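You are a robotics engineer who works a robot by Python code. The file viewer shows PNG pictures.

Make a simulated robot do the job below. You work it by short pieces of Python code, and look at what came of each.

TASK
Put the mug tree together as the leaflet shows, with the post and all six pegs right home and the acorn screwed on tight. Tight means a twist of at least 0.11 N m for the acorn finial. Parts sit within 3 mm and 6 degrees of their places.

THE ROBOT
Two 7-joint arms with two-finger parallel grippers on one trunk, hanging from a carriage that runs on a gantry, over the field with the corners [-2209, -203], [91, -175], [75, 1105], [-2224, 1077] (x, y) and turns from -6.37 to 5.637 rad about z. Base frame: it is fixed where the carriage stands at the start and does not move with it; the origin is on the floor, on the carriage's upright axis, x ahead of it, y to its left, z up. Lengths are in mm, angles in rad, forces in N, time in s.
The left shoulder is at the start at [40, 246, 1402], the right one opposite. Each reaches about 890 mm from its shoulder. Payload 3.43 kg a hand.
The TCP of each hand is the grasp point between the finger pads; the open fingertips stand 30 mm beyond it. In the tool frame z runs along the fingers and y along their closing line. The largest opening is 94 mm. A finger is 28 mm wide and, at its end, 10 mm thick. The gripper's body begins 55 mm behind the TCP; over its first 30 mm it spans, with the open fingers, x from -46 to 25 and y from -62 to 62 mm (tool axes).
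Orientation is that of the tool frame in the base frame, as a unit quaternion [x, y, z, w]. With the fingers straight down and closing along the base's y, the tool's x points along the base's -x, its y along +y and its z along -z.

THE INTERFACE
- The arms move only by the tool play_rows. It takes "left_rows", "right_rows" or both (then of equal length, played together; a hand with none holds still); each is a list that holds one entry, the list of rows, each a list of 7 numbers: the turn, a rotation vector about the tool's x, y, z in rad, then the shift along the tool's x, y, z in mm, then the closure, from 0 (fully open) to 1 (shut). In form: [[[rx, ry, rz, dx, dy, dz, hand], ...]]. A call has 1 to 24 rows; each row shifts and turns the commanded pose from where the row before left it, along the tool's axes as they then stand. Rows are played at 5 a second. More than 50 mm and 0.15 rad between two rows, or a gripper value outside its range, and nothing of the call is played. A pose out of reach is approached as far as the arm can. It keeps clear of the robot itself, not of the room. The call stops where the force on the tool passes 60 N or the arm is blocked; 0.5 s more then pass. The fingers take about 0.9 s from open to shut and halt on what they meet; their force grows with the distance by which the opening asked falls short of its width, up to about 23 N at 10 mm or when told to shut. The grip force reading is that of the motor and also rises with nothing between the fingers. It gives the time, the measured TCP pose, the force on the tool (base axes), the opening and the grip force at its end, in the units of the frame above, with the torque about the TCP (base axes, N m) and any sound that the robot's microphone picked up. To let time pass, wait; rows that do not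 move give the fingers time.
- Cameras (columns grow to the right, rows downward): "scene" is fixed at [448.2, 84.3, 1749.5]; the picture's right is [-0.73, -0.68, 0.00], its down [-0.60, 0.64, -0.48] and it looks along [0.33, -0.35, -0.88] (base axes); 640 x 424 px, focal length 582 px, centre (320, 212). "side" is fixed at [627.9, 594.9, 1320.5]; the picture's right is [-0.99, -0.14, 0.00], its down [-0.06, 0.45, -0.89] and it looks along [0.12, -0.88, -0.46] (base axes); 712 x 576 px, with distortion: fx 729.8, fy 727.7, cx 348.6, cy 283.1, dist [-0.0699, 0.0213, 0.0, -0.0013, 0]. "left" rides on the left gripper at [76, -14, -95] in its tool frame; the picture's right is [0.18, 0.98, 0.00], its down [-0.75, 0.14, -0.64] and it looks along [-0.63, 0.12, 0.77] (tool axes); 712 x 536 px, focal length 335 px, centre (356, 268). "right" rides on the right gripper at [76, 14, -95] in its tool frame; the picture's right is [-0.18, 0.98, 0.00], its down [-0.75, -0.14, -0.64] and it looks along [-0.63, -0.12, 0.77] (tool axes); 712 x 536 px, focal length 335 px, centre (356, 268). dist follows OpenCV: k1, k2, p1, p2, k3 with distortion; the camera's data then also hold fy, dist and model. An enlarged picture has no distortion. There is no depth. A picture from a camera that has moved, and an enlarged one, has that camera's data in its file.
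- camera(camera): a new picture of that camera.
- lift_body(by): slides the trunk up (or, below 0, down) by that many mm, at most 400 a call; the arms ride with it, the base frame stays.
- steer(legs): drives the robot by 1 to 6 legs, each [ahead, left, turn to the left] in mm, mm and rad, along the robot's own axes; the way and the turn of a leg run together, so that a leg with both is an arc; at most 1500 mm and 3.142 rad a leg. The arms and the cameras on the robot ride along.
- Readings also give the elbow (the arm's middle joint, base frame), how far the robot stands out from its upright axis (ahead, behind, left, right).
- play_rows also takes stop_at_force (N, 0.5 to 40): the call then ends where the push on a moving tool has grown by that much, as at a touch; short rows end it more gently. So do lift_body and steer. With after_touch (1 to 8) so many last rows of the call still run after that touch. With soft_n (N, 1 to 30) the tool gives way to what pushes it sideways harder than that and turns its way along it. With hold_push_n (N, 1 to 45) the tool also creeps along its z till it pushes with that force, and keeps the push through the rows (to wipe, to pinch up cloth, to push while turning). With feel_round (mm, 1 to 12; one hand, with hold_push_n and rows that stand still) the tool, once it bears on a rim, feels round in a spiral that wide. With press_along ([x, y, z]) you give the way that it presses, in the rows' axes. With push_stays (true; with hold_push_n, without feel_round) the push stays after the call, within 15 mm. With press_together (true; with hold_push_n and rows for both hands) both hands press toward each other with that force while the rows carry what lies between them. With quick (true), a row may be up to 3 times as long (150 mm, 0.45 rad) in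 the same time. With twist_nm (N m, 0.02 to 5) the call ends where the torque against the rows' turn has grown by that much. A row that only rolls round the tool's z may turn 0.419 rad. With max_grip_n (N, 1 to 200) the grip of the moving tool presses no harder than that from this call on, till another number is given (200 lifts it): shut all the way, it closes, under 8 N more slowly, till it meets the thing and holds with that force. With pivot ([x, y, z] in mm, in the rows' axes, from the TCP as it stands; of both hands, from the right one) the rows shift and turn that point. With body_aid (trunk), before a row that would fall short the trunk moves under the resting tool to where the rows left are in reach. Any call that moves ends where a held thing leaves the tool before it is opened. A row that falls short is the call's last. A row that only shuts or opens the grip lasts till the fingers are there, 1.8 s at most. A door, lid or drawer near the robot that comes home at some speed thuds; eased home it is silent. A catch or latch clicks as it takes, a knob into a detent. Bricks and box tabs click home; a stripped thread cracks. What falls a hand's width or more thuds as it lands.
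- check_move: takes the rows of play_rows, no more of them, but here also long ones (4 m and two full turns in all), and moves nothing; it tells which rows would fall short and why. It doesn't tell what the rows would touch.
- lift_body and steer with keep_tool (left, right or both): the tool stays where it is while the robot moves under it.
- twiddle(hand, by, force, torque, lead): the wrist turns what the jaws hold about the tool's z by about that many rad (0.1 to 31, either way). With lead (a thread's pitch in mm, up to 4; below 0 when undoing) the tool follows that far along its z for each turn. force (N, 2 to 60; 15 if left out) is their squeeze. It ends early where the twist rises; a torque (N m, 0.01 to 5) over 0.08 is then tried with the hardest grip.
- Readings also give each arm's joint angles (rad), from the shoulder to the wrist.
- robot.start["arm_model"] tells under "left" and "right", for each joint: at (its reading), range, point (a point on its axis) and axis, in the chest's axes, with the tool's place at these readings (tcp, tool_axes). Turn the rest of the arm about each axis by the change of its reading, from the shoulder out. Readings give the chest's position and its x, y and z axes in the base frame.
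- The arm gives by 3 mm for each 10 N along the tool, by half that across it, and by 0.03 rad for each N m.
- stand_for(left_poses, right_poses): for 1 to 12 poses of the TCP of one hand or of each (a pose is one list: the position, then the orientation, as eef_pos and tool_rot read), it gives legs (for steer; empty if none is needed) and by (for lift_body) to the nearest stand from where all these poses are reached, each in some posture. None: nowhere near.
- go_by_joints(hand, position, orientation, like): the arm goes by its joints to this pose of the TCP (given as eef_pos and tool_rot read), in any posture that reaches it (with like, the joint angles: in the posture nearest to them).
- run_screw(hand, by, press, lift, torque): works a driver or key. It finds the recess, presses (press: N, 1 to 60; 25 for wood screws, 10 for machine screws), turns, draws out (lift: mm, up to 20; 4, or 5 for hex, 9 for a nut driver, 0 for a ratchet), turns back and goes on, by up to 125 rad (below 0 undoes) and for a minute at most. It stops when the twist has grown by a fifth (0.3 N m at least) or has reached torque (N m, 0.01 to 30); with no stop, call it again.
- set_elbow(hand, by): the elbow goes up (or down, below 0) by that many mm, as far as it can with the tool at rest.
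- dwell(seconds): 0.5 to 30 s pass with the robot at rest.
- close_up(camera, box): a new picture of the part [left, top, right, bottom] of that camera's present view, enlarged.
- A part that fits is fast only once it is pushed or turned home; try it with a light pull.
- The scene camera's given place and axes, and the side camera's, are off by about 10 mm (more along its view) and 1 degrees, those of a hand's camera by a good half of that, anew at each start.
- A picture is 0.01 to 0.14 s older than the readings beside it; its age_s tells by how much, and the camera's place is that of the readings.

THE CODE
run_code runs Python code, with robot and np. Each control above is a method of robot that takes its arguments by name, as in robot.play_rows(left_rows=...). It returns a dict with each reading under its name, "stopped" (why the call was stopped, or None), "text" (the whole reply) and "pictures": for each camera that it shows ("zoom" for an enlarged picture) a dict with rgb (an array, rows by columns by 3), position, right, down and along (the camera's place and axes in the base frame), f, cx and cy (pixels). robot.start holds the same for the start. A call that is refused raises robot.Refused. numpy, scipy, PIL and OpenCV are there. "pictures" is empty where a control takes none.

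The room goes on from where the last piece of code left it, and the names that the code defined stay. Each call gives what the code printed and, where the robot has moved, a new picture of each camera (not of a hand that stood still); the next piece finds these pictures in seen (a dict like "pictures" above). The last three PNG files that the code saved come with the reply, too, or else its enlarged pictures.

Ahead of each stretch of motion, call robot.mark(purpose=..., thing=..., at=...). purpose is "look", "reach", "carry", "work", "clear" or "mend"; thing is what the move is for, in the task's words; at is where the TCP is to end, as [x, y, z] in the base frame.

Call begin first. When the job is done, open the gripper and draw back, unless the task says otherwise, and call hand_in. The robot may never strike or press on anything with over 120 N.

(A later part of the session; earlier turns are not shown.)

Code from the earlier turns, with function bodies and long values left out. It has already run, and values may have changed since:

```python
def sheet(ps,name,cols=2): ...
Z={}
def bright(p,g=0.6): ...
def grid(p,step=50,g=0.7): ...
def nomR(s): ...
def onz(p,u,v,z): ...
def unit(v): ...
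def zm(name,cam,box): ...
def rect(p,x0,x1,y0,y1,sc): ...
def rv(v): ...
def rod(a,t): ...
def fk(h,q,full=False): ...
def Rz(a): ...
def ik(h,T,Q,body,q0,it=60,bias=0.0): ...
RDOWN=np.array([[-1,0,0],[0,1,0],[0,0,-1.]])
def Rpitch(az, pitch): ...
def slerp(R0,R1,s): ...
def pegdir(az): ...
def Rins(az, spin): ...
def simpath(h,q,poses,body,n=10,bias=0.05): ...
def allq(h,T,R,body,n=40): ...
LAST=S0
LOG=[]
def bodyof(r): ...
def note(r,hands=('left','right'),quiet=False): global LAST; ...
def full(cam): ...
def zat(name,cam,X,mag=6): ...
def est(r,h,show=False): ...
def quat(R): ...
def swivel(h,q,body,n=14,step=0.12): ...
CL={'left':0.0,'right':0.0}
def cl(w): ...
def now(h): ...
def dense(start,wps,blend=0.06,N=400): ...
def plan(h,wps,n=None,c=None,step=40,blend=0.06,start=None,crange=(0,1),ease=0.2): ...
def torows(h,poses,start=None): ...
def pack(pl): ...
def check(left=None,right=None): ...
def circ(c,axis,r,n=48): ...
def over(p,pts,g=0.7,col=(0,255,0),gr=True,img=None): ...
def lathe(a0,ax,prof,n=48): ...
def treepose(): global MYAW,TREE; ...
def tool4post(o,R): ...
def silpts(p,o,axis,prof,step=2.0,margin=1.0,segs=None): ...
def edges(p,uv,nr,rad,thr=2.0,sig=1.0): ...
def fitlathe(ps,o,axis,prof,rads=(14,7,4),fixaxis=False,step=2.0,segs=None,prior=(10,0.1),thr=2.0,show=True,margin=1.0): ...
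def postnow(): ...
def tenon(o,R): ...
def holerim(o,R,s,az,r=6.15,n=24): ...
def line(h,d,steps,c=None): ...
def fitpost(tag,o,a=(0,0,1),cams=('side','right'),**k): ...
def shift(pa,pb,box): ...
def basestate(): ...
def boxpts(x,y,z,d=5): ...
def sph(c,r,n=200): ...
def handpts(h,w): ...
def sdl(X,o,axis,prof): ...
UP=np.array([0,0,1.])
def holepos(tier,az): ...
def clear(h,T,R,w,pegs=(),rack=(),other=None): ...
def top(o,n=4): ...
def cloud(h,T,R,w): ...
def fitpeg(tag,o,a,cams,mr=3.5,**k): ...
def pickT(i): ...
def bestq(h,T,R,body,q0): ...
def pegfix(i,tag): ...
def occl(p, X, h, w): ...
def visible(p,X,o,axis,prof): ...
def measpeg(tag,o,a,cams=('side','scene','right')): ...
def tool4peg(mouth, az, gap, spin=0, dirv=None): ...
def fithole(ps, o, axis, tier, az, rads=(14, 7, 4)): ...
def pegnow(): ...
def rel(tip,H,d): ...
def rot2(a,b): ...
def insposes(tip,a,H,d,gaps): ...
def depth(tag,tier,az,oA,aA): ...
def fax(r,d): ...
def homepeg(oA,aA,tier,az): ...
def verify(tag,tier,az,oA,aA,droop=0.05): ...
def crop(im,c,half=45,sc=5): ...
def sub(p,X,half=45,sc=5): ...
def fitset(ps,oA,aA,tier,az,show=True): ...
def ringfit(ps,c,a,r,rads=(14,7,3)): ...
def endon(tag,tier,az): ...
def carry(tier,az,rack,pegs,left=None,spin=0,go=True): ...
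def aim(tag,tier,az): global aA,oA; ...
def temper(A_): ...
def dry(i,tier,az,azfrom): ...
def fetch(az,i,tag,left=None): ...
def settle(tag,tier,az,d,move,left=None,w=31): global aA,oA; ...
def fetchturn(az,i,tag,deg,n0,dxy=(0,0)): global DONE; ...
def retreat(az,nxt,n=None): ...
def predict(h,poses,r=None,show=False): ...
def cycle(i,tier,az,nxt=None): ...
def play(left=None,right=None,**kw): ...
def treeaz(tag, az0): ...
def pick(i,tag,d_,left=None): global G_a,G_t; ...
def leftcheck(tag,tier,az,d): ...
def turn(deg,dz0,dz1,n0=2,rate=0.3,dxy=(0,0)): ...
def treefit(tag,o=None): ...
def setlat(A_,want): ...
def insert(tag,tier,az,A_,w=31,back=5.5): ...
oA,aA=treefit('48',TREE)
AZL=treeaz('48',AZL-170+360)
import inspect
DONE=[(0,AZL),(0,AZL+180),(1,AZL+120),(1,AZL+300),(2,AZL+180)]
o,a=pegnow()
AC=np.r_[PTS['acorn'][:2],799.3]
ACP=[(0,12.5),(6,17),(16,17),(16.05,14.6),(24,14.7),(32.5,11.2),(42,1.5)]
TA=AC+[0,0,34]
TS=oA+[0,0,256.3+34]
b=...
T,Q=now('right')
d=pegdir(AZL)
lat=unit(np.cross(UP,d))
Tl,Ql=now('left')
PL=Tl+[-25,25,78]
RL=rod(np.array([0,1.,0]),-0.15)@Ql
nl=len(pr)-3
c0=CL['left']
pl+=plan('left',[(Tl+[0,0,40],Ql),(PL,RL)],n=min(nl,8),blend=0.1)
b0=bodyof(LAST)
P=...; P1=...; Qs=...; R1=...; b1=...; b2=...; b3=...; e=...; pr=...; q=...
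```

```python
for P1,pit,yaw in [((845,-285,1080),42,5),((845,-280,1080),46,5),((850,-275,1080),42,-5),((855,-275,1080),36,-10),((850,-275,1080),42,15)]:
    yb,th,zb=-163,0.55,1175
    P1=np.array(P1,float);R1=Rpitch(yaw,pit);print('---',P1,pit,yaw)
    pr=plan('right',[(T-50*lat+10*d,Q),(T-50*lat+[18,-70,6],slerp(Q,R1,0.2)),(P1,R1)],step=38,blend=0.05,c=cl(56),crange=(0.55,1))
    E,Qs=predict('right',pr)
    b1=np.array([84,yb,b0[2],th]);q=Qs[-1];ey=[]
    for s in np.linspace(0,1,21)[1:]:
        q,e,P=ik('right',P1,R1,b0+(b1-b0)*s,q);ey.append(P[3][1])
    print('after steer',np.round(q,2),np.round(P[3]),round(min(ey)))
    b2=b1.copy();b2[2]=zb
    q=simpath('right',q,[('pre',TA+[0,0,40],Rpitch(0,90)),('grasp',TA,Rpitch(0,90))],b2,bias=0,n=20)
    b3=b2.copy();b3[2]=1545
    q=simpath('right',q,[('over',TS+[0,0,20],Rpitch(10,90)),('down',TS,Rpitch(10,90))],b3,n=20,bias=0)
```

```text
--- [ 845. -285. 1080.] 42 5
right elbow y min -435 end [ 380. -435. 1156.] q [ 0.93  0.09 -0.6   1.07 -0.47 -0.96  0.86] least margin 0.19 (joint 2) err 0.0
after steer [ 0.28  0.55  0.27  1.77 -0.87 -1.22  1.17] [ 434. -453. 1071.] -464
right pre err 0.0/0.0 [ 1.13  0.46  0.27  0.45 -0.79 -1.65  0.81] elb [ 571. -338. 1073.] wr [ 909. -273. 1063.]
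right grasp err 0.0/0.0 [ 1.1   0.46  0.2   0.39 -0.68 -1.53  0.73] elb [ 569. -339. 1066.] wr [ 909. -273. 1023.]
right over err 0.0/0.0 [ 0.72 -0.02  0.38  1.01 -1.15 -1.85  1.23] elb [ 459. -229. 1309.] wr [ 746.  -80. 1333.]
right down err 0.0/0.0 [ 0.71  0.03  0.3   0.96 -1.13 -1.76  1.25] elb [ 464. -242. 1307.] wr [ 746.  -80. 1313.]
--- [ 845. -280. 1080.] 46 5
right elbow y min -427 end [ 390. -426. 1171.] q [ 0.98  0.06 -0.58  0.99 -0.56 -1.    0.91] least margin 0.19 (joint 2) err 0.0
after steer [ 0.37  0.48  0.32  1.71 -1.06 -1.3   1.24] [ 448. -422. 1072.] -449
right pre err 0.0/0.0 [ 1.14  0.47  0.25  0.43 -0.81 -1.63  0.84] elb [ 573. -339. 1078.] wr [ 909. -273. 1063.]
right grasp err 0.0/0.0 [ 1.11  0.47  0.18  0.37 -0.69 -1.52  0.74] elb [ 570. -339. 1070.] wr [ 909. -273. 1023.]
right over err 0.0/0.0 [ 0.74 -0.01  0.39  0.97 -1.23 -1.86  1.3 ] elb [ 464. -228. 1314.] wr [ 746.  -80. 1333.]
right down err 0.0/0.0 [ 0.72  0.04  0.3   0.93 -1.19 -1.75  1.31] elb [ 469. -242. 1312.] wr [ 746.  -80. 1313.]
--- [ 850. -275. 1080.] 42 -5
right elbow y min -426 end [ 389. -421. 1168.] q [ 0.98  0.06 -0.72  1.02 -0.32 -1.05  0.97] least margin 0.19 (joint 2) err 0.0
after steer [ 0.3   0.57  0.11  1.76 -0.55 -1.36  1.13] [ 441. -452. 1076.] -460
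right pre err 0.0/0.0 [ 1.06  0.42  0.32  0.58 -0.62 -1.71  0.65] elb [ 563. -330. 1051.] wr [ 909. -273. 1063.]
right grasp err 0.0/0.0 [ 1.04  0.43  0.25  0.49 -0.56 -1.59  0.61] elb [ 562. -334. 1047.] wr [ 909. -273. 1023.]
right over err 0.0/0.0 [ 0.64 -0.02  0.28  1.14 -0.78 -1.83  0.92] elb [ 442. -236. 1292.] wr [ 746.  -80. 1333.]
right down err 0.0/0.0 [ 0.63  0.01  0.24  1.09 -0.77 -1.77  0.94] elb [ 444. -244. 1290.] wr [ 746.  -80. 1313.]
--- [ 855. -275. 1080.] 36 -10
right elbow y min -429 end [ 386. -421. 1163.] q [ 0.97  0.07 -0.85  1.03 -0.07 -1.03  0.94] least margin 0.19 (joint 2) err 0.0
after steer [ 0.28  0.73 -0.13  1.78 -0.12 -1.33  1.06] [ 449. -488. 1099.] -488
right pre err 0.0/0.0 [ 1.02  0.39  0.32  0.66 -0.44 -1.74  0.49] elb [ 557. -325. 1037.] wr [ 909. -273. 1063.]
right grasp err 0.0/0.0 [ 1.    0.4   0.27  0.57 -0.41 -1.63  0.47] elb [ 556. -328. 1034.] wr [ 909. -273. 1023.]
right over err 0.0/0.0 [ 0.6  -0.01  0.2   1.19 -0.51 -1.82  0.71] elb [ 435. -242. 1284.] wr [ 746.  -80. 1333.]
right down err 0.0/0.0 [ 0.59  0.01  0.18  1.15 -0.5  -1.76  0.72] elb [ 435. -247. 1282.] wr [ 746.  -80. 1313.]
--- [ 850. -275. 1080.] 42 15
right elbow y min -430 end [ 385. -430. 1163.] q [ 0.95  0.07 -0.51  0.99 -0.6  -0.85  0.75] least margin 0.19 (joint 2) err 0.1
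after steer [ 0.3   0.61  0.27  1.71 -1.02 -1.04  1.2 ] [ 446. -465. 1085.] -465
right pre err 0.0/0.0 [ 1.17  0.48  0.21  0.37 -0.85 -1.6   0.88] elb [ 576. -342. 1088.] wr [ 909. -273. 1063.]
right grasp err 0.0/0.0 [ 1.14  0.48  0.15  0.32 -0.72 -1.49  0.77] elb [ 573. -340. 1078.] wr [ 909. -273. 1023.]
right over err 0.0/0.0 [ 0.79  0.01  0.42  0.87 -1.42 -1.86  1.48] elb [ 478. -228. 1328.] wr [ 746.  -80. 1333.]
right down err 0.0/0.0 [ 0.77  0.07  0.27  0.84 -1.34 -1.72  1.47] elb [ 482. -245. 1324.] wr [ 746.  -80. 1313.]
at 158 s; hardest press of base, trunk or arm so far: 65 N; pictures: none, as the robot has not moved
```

```python
P1=np.array([848,-275,1080.]);R1=Rpitch(-5,46)
pr=plan('right',[(T-50*lat+10*d,Q),(T-50*lat+[18,-72,6],slerp(Q,R1,0.2)),(P1,R1)],step=38,blend=0.05,c=cl(54),crange=(0.55,1))
cs=[top(clear('right',t,R,94*(1-c),pegs=DONE,other=cloud('left',*pl[min(i,len(pl)-1)][:2],42)),1)[0] for i,(t,R,c) in enumerate(pr)];print(cs)
assert 'every row' in check(pl,pr)['text'] and min(x[1] for x in cs[3:])>18
robot.mark(purpose='clear',thing='post and peg',at=P1.tolist())
r=play(pl,pr)
```

```text
[('finger-peg2@284', 6.3), ('finger-peg2@284', 13.9), ('finger-peg2@284', 20.8), ('finger-peg2@284', 30.7), ('finger-peg2@284', 36.9), ('finger-peg2@284', 38.1), ('finger-peg2@284', 45.7), ('finger-peg2@284', 52.2), ('finger-peg2@284', 61.6), ('body-peg2@284', 66.1), ('body-peg2@284', 66.4), ('body-peg2@284', 69.4), ('wrist-other', 71.2)]
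check: every row is in reach
right elbow y min -421 end [ 396. -415. 1178.] q [ 1.01  0.04 -0.68  0.96 -0.43 -1.08  1.03] least margin 0.19 (joint 2) err 0.0
left [ 722.   -55.5 1179.8] d eef/fk/cam [-0.3  0.5 -0.1] [ 1.  -1.4 -0.4] [-0.7  0.9  0.5] rot mrad [-0.3  0.  -0.8] [-0.4 -0.  -0.5]
   F [0.2, 0.7, -0.5] M [0.02, 0.01, -0.01] w 42.3 g 0.0 q [2.087, 0.267, -2.197, 1.288, -1.162, 0.478, -1.805] elb [453.9, 133.9, 1485.1]
right [ 847.5 -275.8 1079.6] d eef/fk/cam [-0.5 -0.8 -0.1] [ 1.  -0.5 -0.3] [-0.6  1.3  0.4] rot mrad [ 0.6  0.5 -1.4] [-0.3 -0.9  1.5]
   F [-0.4, 0.2, -0.4] M [0.0, 0.01, 0.01] w 53.7 g 0.1 q [1.028, 0.04, -0.689, 0.946, -0.459, -1.075, 1.056] elb [395.7, -414.9, 1182.7]
t 161.7 stopped None | ["left joints allow a turn about the tool's z of: [1.396, -4.887]", "right joints allow a turn about the tool's z of: [2.793, -5.76]", 'hardest press of base, trunk or arm so far: 65 N', 'stops so far: 1'] body [  84.7   -138.    1336.9     -0.116] out [806.0, 94.0, 395.0, 321.0]
at 162 s; hardest press of base, trunk or arm so far: 65 N; pictures: scene, right, left, side
```

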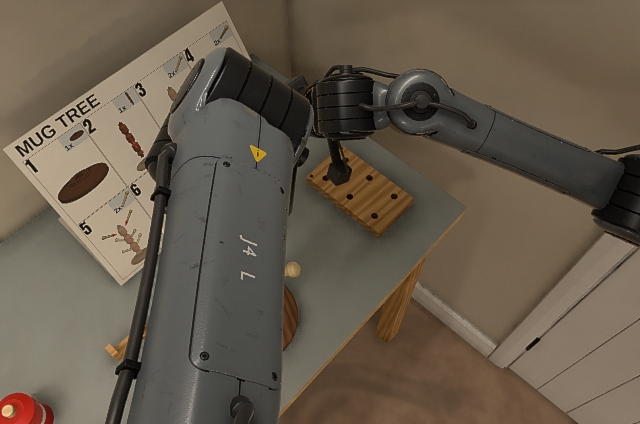

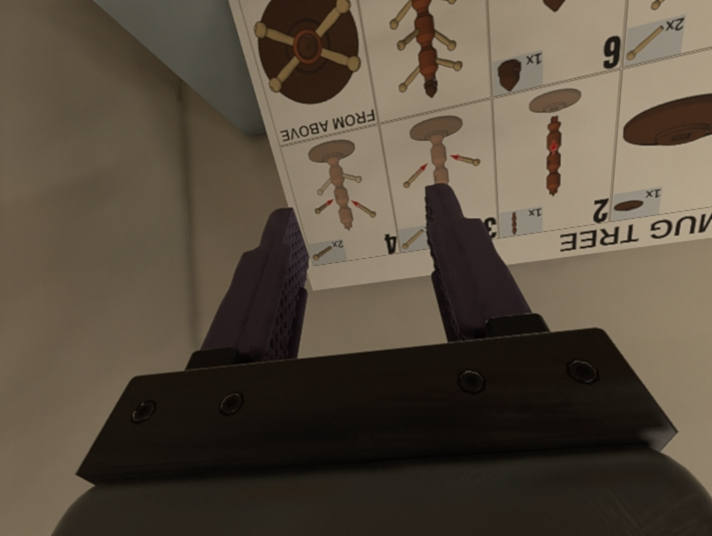

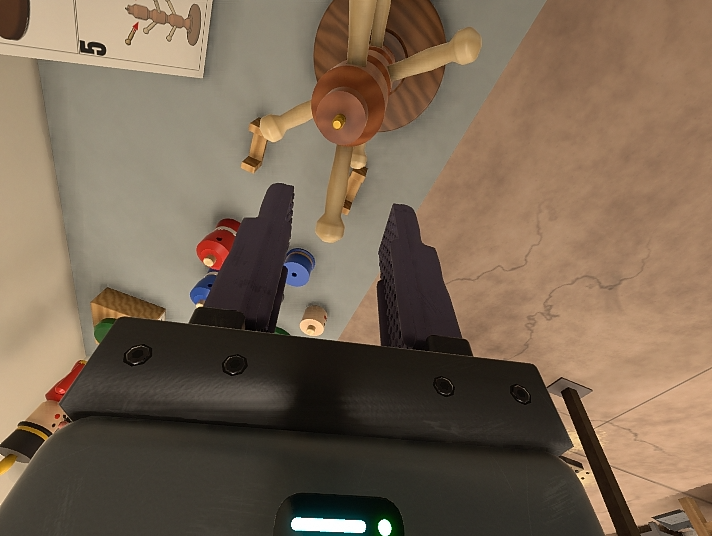

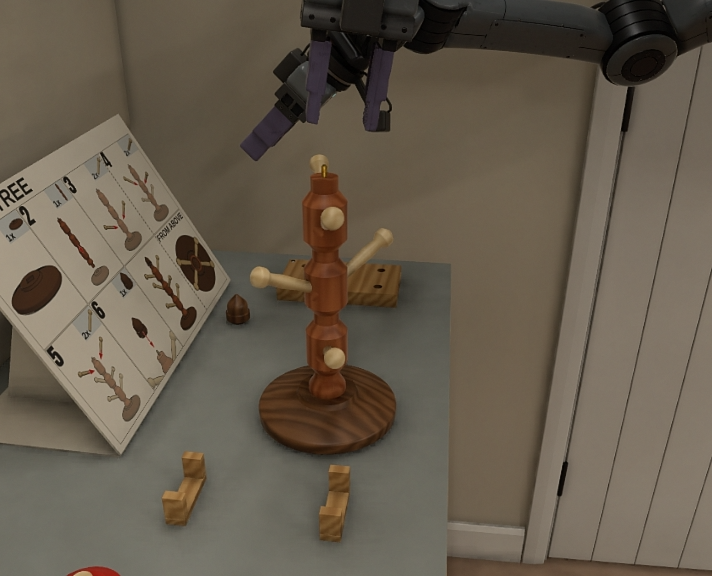

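```python
pL=full('left');print('pole foot',onz(pL,[570,390],0))
for z in (400,800,1000,1200): print(z,onz(pL,[625,535],z))
oA,aA=treefit('55',oA);TREE=oA.copy();STUD=oA+268.3*aA;print('stud tip',STUD)
a=zat('l55_st','left',oA+262*aA,6);b=zat('s55_st','side',oA+262*aA,10)
cN=ringfit([a,b],oA+256.3*aA,aA,13.8);print('neck top',cN)
cS=ringfit([a,b],cN+12.2*aA,aA,1.9,rads=(8,5,3));print('stud',cS)
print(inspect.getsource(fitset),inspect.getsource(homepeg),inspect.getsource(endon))
sheet([over(p,[circ(cN,aA,13.8),circ(cS,aA,1.9)]) for p in (a,b)]+[bright(zm('l55_pole','left',[480,340,712,515]),0.7)],'a.png')
```

```text
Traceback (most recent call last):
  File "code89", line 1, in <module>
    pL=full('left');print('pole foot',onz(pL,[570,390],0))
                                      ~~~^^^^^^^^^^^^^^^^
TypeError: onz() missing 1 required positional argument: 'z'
at 162 s; hardest press of base, trunk or arm so far: 65 N; pictures: none, as the robot has not moved
```

```python
print('pole foot',onz(pL,570,390,0))
for z in (400,800,1000,1200): print(z,onz(pL,625,535,z))
oA,aA=treefit('55',oA);TREE=oA.copy();STUD=oA+268.3*aA;print('stud tip',STUD)
a=zat('l55_st','left',oA+262*aA,6);b=zat('s55_st','side',oA+262*aA,10)
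cN=ringfit([a,b],oA+256.3*aA,aA,13.8);print('neck top',cN)
cS=ringfit([a,b],cN+12.2*aA,aA,1.9,rads=(8,5,3));print('stud',cS)
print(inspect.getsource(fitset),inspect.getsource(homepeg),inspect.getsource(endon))
sheet([over(p,[circ(cN,aA,13.8),circ(cS,aA,1.9)]) for p in (a,b)]+[bright(zm('l55_pole','left',[480,340,712,515]),0.7)],'a.png')
```

```text
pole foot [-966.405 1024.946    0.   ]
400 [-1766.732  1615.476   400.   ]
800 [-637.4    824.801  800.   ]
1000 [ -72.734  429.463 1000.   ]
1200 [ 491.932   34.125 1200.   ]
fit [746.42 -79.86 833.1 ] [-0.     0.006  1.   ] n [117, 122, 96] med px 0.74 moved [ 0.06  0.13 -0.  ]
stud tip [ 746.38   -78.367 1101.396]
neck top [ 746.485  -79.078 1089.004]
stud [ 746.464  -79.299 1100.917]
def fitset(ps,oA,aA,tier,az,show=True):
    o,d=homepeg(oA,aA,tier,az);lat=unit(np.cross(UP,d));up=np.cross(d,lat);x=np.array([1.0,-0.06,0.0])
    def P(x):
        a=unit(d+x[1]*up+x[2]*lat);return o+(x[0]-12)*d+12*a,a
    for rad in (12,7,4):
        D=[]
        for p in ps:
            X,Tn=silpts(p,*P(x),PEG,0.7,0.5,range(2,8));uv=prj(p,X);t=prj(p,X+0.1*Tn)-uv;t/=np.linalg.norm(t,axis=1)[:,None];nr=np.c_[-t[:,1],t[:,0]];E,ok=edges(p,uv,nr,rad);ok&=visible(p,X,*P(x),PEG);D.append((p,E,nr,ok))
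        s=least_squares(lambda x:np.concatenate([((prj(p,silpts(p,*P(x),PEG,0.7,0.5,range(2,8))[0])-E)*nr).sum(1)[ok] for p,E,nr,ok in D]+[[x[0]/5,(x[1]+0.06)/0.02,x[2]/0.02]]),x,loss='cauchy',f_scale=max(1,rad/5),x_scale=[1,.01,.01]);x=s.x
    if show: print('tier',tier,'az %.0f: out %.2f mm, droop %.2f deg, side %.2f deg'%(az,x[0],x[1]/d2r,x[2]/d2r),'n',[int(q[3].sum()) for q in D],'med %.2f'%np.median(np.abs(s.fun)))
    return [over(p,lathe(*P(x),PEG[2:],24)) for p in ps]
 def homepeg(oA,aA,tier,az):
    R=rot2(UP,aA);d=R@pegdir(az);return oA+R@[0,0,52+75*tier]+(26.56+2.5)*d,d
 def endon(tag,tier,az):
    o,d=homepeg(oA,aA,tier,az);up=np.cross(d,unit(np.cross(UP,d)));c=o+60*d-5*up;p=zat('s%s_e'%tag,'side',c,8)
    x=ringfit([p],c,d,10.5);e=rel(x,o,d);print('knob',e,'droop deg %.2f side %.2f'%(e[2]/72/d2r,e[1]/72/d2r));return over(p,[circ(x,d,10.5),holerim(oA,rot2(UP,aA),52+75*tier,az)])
at 162 s; hardest press of base, trunk or arm so far: 65 N; pictures: a.png
```

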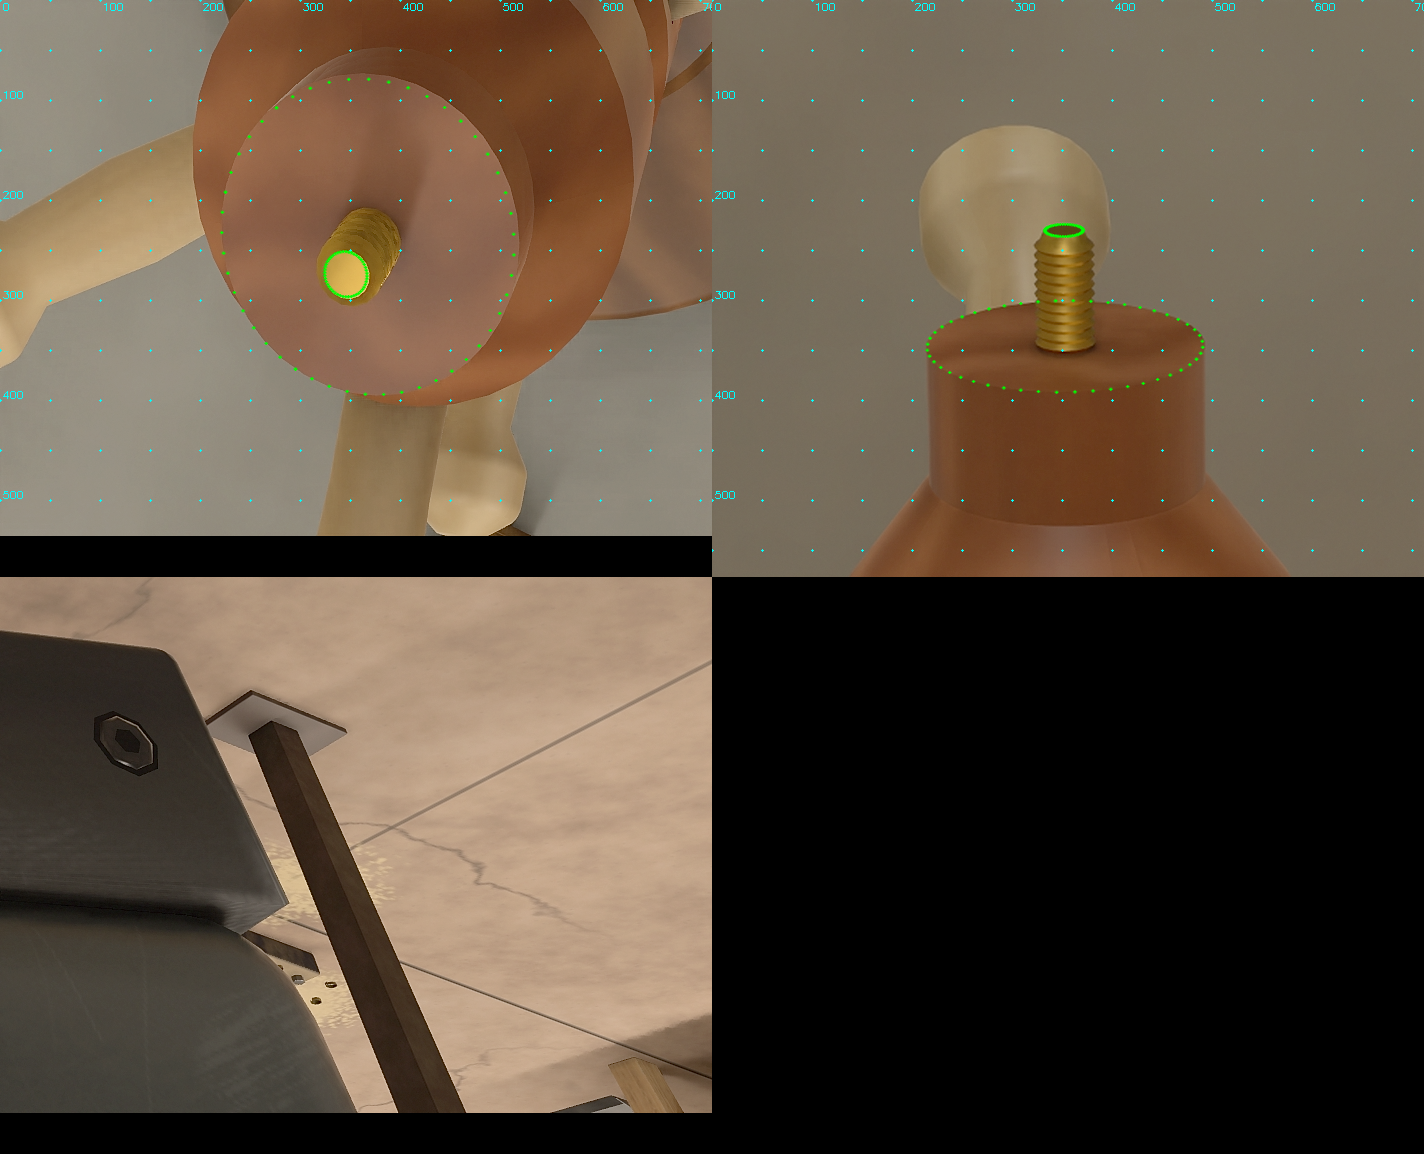

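```python
STUD=cS.copy();aA=unit(cN-oA)
for t_,a_ in [(2,AZL+180),(1,AZL+300),(1,AZL+120)]:
    o,dd=homepeg(oA,aA,t_,a_);ps=[zat('l55_p%d_%d'%(t_,a_),'left',o+40*dd,4)]+([zat('s55_p%d_%d'%(t_,a_),'side',o+35*dd,7)] if t_==1 else [])
    fitset(ps,oA,aA,t_,a_)
robot.mark(purpose='reach',thing='acorn finial',at=now('right')[0].tolist())
r=note(robot.steer(legs=[[-6.5,-24.7,0.666]],keep_tool='right'))
```

```text
tier 2 az 465: out 1.45 mm, droop -4.43 deg, side 0.14 deg n [186] med 0.70
tier 1 az 585: out 1.27 mm, droop -2.62 deg, side 0.52 deg n [186, 177] med 0.52
tier 1 az 405: out 1.29 mm, droop -3.14 deg, side 0.89 deg n [132, 178] med 0.53
left [ 536.7  293.9 1179.3] d eef/fk/cam [-0.5 -0.1 -0.1] [ 0.4 -0.2 -0.1] [0.2 0.3 0.1] rot mrad [ 0.5 -0.4  0.7] [-0.3  0.3 -0.9]
   F [0.3, -0.3, 0.3] M [-0.02, 0.0, -0.02] w 42.3 g 0.0 q [2.087, 0.267, -2.197, 1.286, -1.164, 0.478, -1.805] elb [212.1, 280.8, 1484.7]
right [ 845.3 -280.1 1079.2] d eef/fk/cam [-0.2 -0.   0.5] [ 0.1 -0.5 -0.1] [ 0.1  0.6 -0.4] rot mrad [-0.2  0.4 -0.2] [0.1 0.3 1. ]
   F [0.0, -0.4, 0.1] M [-0.01, -0.02, 0.04] w 53.7 g 0.0 q [0.375, 0.496, 0.215, 1.709, -0.85, -1.419, 1.258] elb [447.7, -423.5, 1069.4]
t 167.5 stopped None | ['hardest press of base, trunk or arm so far: 65 N', 'stops so far: 1'] body [  82.5   -162.3   1336.4      0.543] out [669.0, 94.0, 395.0, 544.0]
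at 167 s; hardest press of base, trunk or arm so far: 65 N; pictures: scene, right, left, side, 651_zoom.png, 652_zoom.png, 653_zoom.png
```

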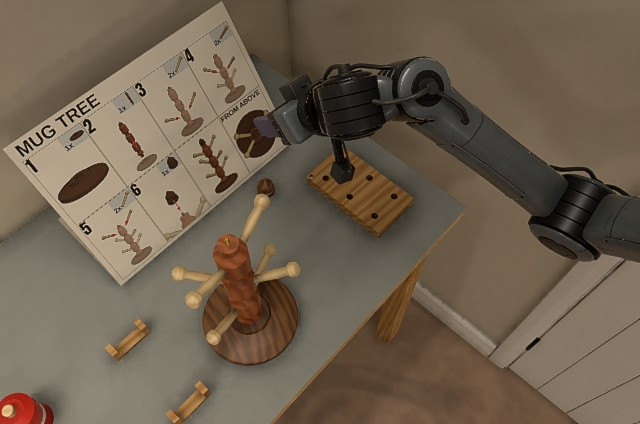

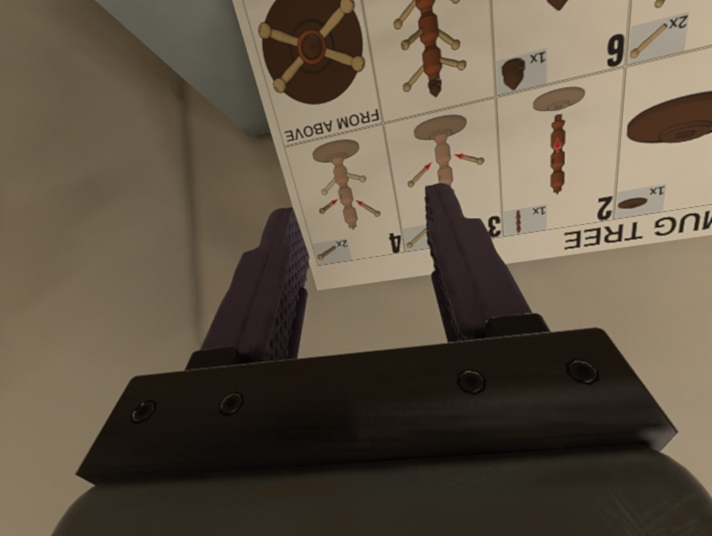

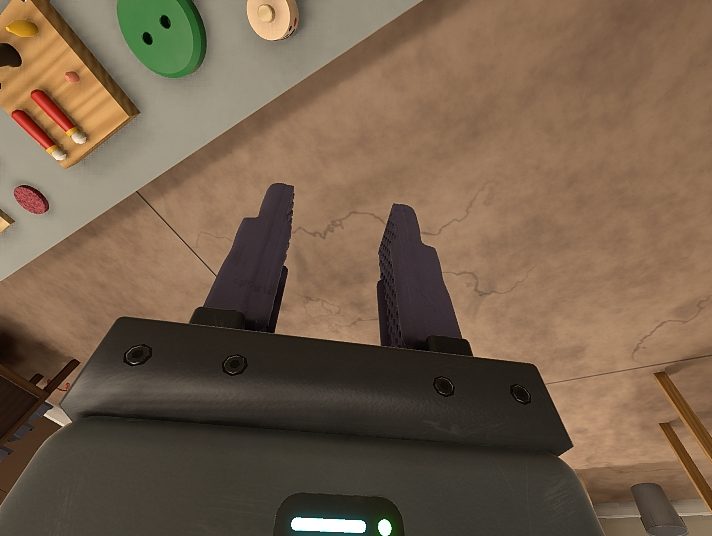

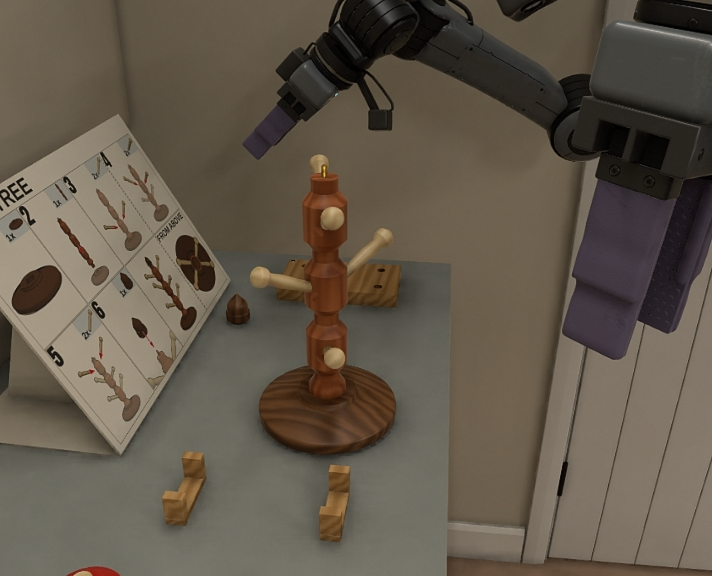

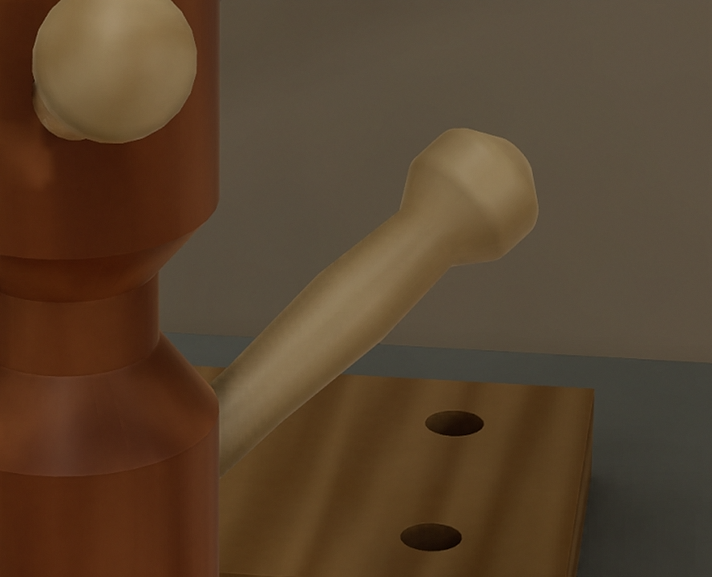

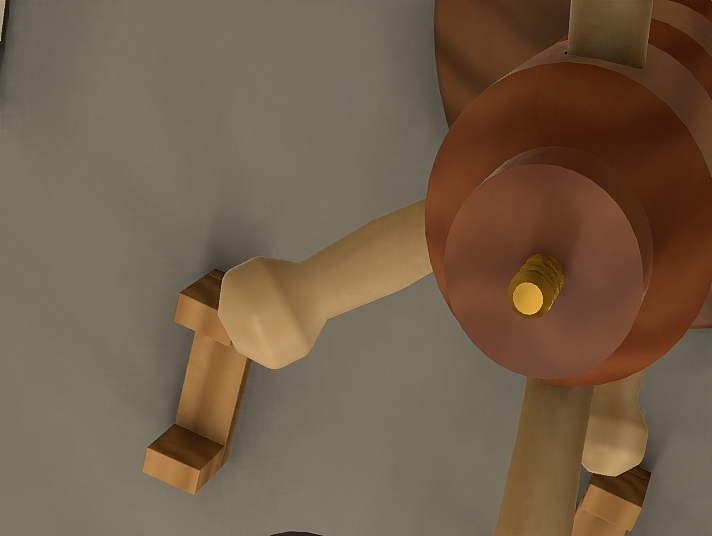

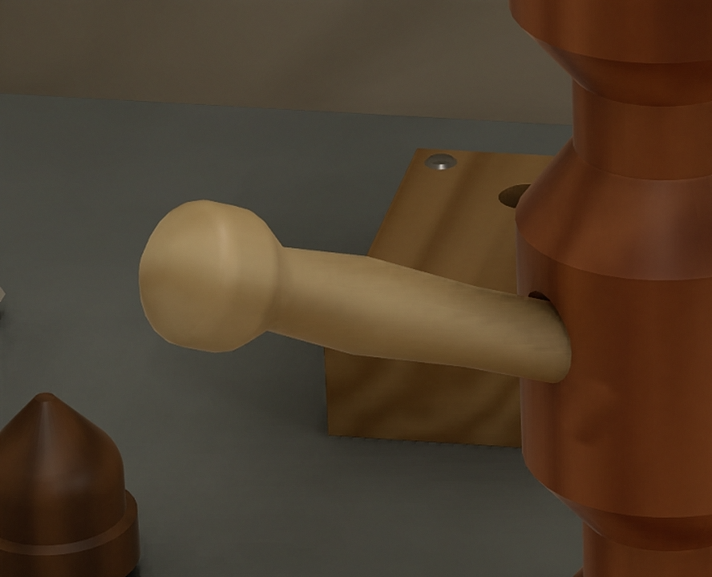

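```python
TA=AC+[0,0,33.5];Tp=TA+[0,0,36]
robot.mark(purpose='reach',thing='acorn finial',at=Tp.tolist())
r=note(robot.lift_body(by=-165),quiet=True)
T,Q=now('right');RA=Rpitch(0,90)
pr=plan('right',[((T+Tp)/2+[0,0,6],slerp(Q,RA,0.5)),(Tp,RA)],n=8)
E,Qs=predict('right',pr);print(np.round(Qs,2))
ca=[min(sdl(t+P@R.T,AC,UP,ACP).min() for P in handpts('right',54).values()) for t,R,c in pr];print(np.round(ca,1))
print([top(clear('right',t,R,54,pegs=DONE),1)[0] for t,R,c in pr])
c=check(None,pr)
if 'every row' in c['text'] and min(ca)>10:
    r=play(right=pr)
```

```text
t 170.1 stopped None | ['hardest press of base, trunk or arm so far: 65 N', 'stops so far: 1'] body [  82.3   -160.9   1172.7      0.543] out [669.0, 94.0, 395.0, 544.0]
right elbow y min -402 end [ 567. -335. 1066.] q [ 1.11  0.44  0.27  0.47 -0.7  -1.65  0.73] least margin 0.26 (joint 6) err 0.0
[[ 0.42  0.44  0.27  1.66 -0.9  -1.46  1.21]
 [ 0.53  0.35  0.36  1.54 -0.97 -1.56  1.13]
 [ 0.63  0.31  0.43  1.41 -1.   -1.64  1.06]
 [ 0.72  0.3   0.46  1.26 -0.99 -1.71  1.  ]
 [ 0.81  0.32  0.47  1.09 -0.96 -1.75  0.95]
 [ 0.91  0.36  0.43  0.88 -0.91 -1.74  0.9 ]
 [ 1.03  0.42  0.34  0.63 -0.8  -1.7   0.82]
 [ 1.11  0.44  0.27  0.47 -0.7  -1.65  0.73]]
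[63.4 55.3 47.2 39.4 31.4 24.4 18.9 17.3]
[('wrist-peg2@284', 53.1), ('wrist-peg2@284', 48.6), ('wrist-peg2@284', 49.5), ('finger-rack', 51.7), ('finger-rack', 47.0), ('finger-rack', 43.9), ('finger-table', 43.0), ('finger-table', 39.8)]
check: every row is in reach
right elbow y min -402 end [ 567. -335. 1066.] q [ 1.11  0.44  0.27  0.47 -0.7  -1.65  0.73] least margin 0.26 (joint 6) err 0.0
left [ 536.5  294.6 1015.1] d eef/fk/cam [ 0.2  0.4 -0.8] [0.3 0.2 0.7] [-0.5 -0.6  0.2] rot mrad [-0.3 -0.2  1.2] [ 0.6 -0.1 -1.7]
   F [0.2, -0.5, 0.5] M [0.02, 0.02, -0.02] w 42.3 g 0.0 q [2.089, 0.267, -2.199, 1.288, -1.162, 0.48, -1.803] elb [208.5, 278.6, 1321.5]
right [ 910.1 -273.7  868.2] d eef/fk/cam [ 0.5 -0.3 -0.6] [-0.1  0.3  0.6] [-0.4  0.   0.1] rot mrad [ 0.2 -0.1 -0.9] [-0.1  0.5  1.4]
   F [0.1, -0.2, 0.5] M [0.03, 0.0, 0.0] w 53.7 g 0.1 q [1.114, 0.445, 0.262, 0.471, -0.684, -1.648, 0.714] elb [562.4, -337.0, 1064.2]
t 172.3 stopped None | ["right joints allow a turn about the tool's z of: [3.491, -3.84]", 'hardest press of base, trunk or arm so far: 65 N', 'stops so far: 1'] body [  82.3   -160.8   1172.6      0.543] out [698.0, 94.0, 395.0, 584.0]
at 172 s; hardest press of base, trunk or arm so far: 65 N; pictures: scene, right, left, side
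```

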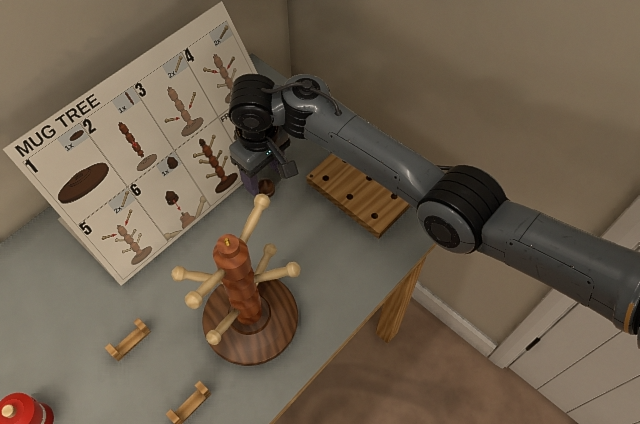

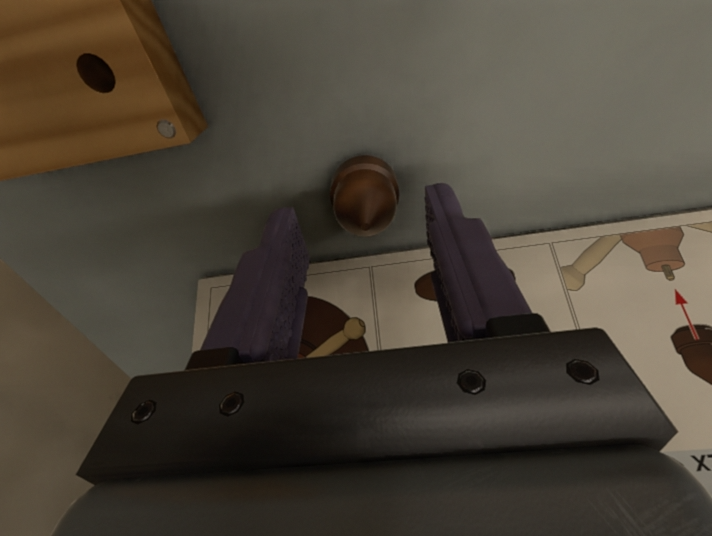

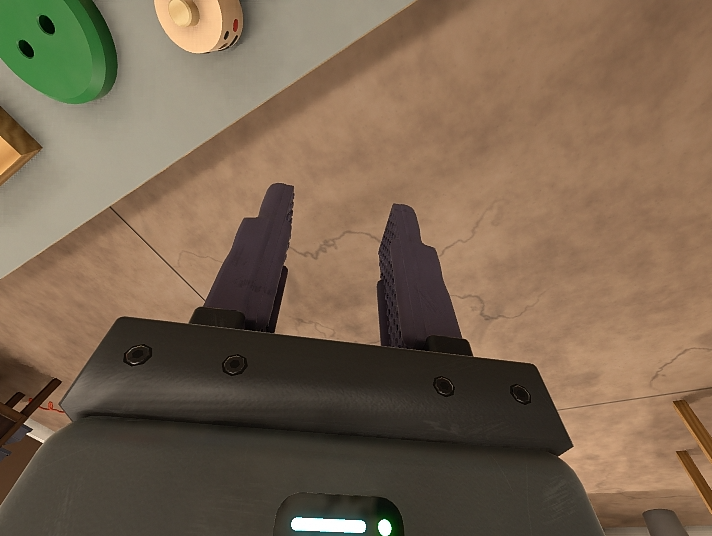

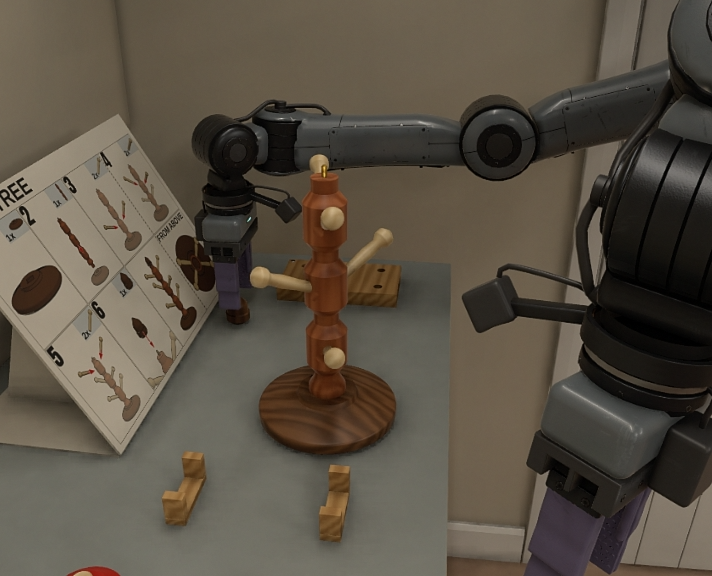

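```python
pa=zat('r57_ac','right',AC+[0,0,20],4.5);ps=zat('s57_f','side',AC+[0,10,42],7)
o1,_=fitlathe([pa,Z['s53_ac']],AC,UP,ACP,fixaxis=True,step=0.5,margin=0.5,segs=[1,3,4,5],prior=(5,0.1))
o2,_=fitlathe([pa,Z['r53_ac']],AC,UP,ACP,fixaxis=True,step=0.5,margin=0.5,segs=[1,3,4,5],prior=(5,0.1))
T,Q=now('right');print(T,np.round(Q,4))
def fing(T,Q,w): return [T+np.linspace([x,sg*y,z0],[x,sg*y,30],12)@Q.T for x in(-14,14) for sg in(1,-1) for y,z0 in[(w/2,0),(w/2+10,14)]]+[T+np.linspace([-14,sg*y,30],[14,sg*y,30],9)@Q.T for sg in(1,-1) for y in(w/2,w/2+10)]
pw=zat('r57_w','right',T+Q@[0,0,30],2.6)
sheet([over(pa,lathe(o1,UP,ACP,24)),over(ps,fing(T,Q,53.7)+lathe(o1,UP,ACP,24)),over(pw,fing(T,Q,53.7),g=0.5),grid(pa,g=0.6)],'a.png')
```

```text
fit [ 908.43 -272.16  799.74] [-0. -0.  1.] n [33, 97] med px 0.81 moved [-0.37  1.15  0.44]
fit [ 911.44 -273.69  797.85] [-0.  0.  1.] n [24, 86] med px 0.72 moved [ 2.64 -0.37 -1.45]
[ 910.059 -273.69   868.216] [[-1.    -0.003  0.001]
 [-0.003  1.     0.   ]
 [-0.001  0.    -1.   ]]
at 172 s; hardest press of base, trunk or arm so far: 65 N; pictures: a.png
```

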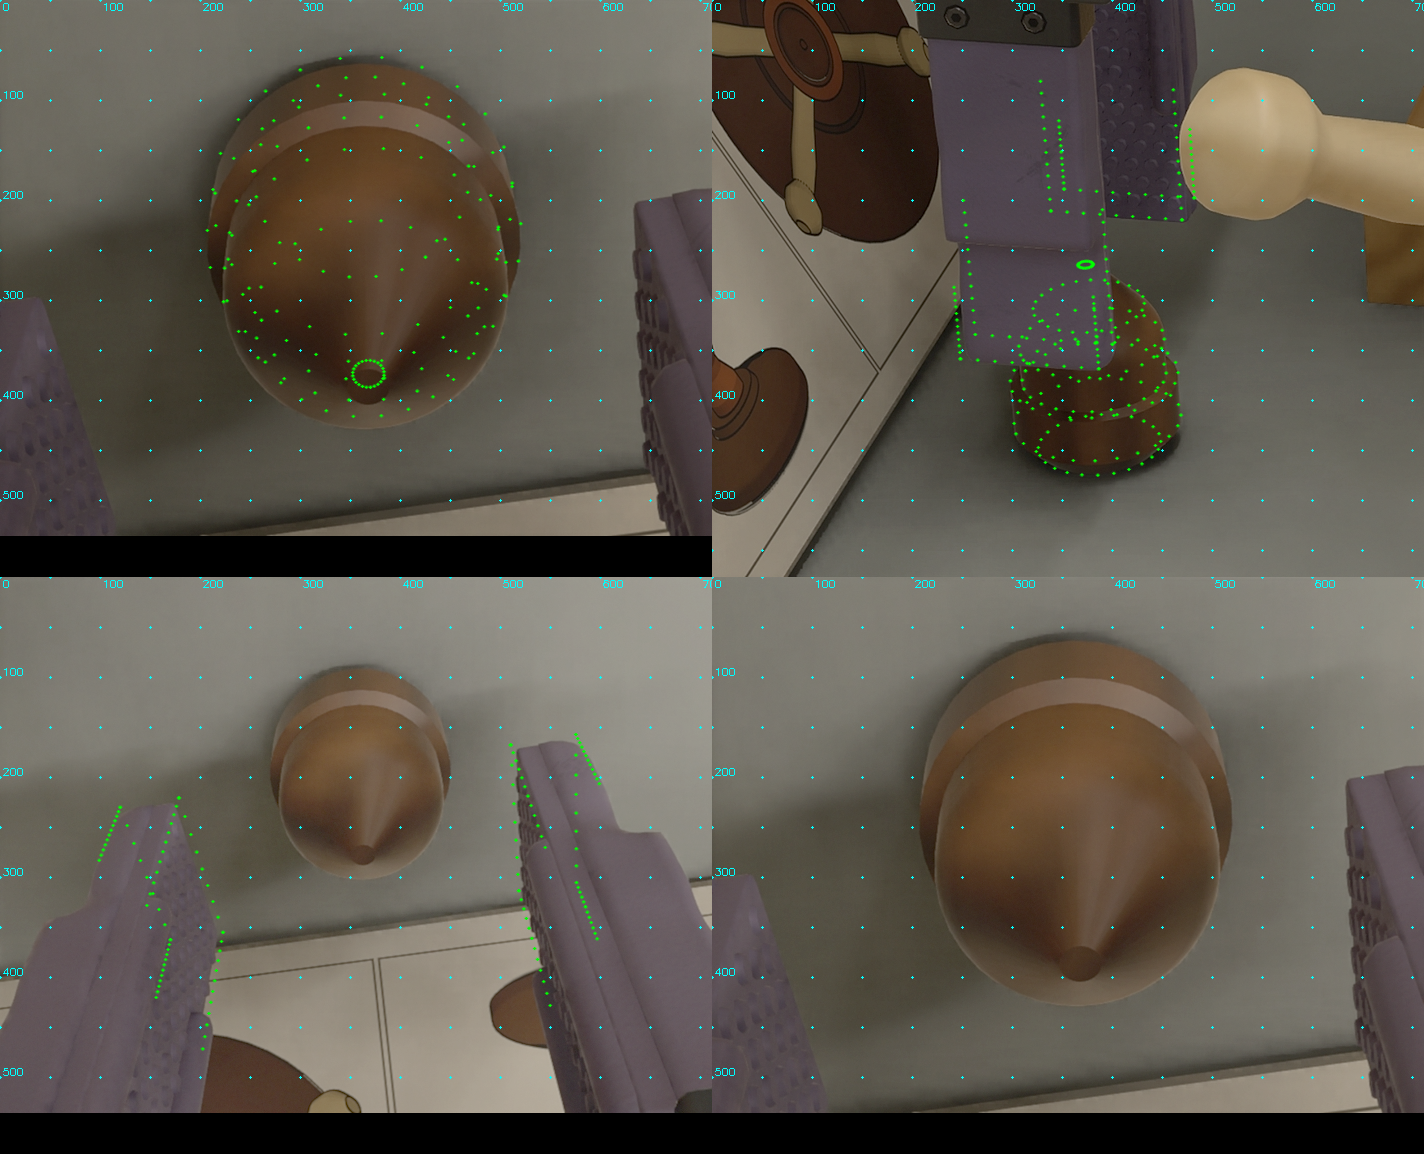

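```python
p1=zat('s57_f2','side',T+Q@[0,15,24],12);p2=zat('c57_ac','scene',AC+[0,0,35],10);p3=zat('r57_t','right',AC+[0,0,42],12)
p4=zat('r57_f1','right',T+Q@[10,30,25],7);p5=zat('r57_f2','right',T+Q@[10,-30,25],7)
for k,uv in [('r57_ac',(368,386.5)),('s53_ac',(345.5,153)),('r53_ac',(261,317))]:
    print(k,[np.round(onz(Z[k],*uv,z),2) for z in (841,842,843)])
sheet([over(p1,fing(T,Q,53.7),g=0.6),over(p2,fing(T,Q,53.7)+lathe(o1,UP,ACP,24),g=0.6),over(p4,fing(T,Q,53.7),g=0.5),over(p5,fing(T,Q,53.7),g=0.5)],'a.png')
```

```text
r57_ac [array([ 910.29, -272.48,  841.  ]), array([ 909.66, -272.4 ,  842.  ]), array([ 909.03, -272.32,  843.  ])]
s53_ac [array([ 909.02, -274.04,  841.  ]), array([ 908.44, -272.24,  842.  ]), array([ 907.85, -270.43,  843.  ])]
r53_ac [array([ 909.17, -273.44,  841.  ]), array([ 907.99, -273.01,  842.  ]), array([ 906.8 , -272.58,  843.  ])]
at 172 s; hardest press of base, trunk or arm so far: 65 N; pictures: a.png
```

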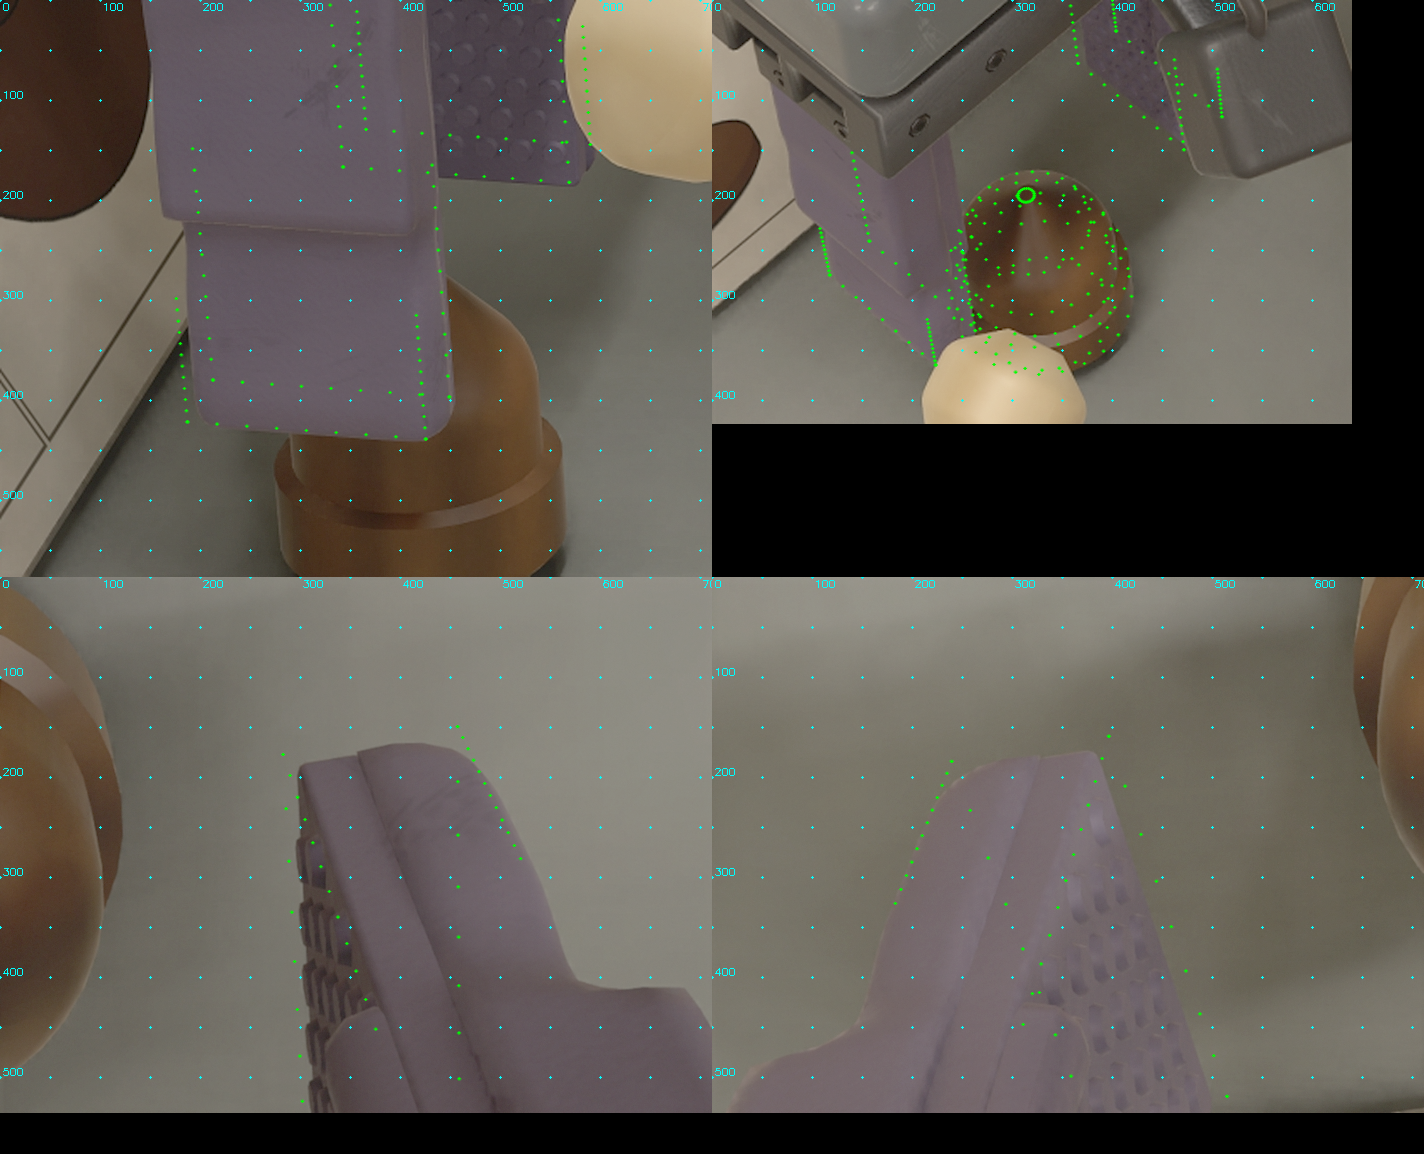

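```python
T,Q=now('right');Tg=T+[-0.65,1.35,0];Tg[2]=833.3
pr=plan('right',[(Tg,RA)],n=5,c=cl(44))
assert 'every row' in check(None,pr)['text']
robot.mark(purpose='reach',thing='acorn finial',at=Tg.tolist())
r=play(right=pr)
T,Q=now('right');AC=np.array([909.3,-272.3,799.9])
pa=zat('r58_ac','right',AC+[0,0,22],3.5);ps=zat('s58_f','side',AC+[0,10,25],10)
def tipfit(p,c):
    return ringfit([p],c,UP,1.6,rads=(14,7,3))
ct=tipfit(pa,AC+[0,0,42]);cb=ringfit([pa],AC+[0,0,16],UP,17)
print('tip',ct,Q.T@(ct-T),'band',cb,Q.T@(cb-T))
sheet([over(pa,[circ(ct,UP,1.6),circ(cb,UP,17)]),over(ps,fing(T,Q,r['right_grip_width'])+lathe(o1,UP,ACP[1:3],24),g=0.6)],'a.png')
```

```text
check: every row is in reach
right elbow y min -335 end [ 565. -335. 1063.] q [ 1.1   0.45  0.2   0.4  -0.6  -1.54  0.65] least margin 0.36 (joint 4) err 0.0
left [ 536.3  294.6 1015. ] d eef/fk/cam [ 0.3  0.4 -0.8] [0.3 0.2 0.7] [-0.6 -0.6  0.2] rot mrad [-0.3 -0.1  1.2] [ 0.6 -0.1 -1.7]
   F [0.3, -0.8, 1.2] M [0.01, -0.01, -0.02] w 42.3 g 0.0 q [2.089, 0.267, -2.199, 1.288, -1.162, 0.48, -1.803] elb [208.5, 278.6, 1321.5]
right [ 907.9 -273.4  833.3] d eef/fk/cam [ 0.7 -1.1 -0.2] [-0.5  1.4  1.5] [-0.2 -0.3 -1.3] rot mrad [-0.  -0.2  0.1] [-0.1  0.1  0.4]
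   F [0.2, 0.6, 0.2] M [-0.02, -0.01, -0.05] w 43.4 g 0.1 q [1.084, 0.445, 0.218, 0.431, -0.627, -1.562, 0.675] elb [563.4, -333.8, 1058.9]
t 173.9 stopped None | ["right joints allow a turn about the tool's z of: [3.491, -3.665]", 'hardest press of base, trunk or arm so far: 65 N', 'stops so far: 1'] body [  82.2   -160.8   1172.6      0.543] out [697.0, 94.0, 395.0, 578.0]
tip [ 910.243 -272.686  841.901] [-2.324  0.676 -8.618] band [ 909.466 -273.114  815.883] [-1.488  0.256 17.398]
at 174 s; hardest press of base, trunk or arm so far: 65 N; pictures: scene, right, side, a.png
```

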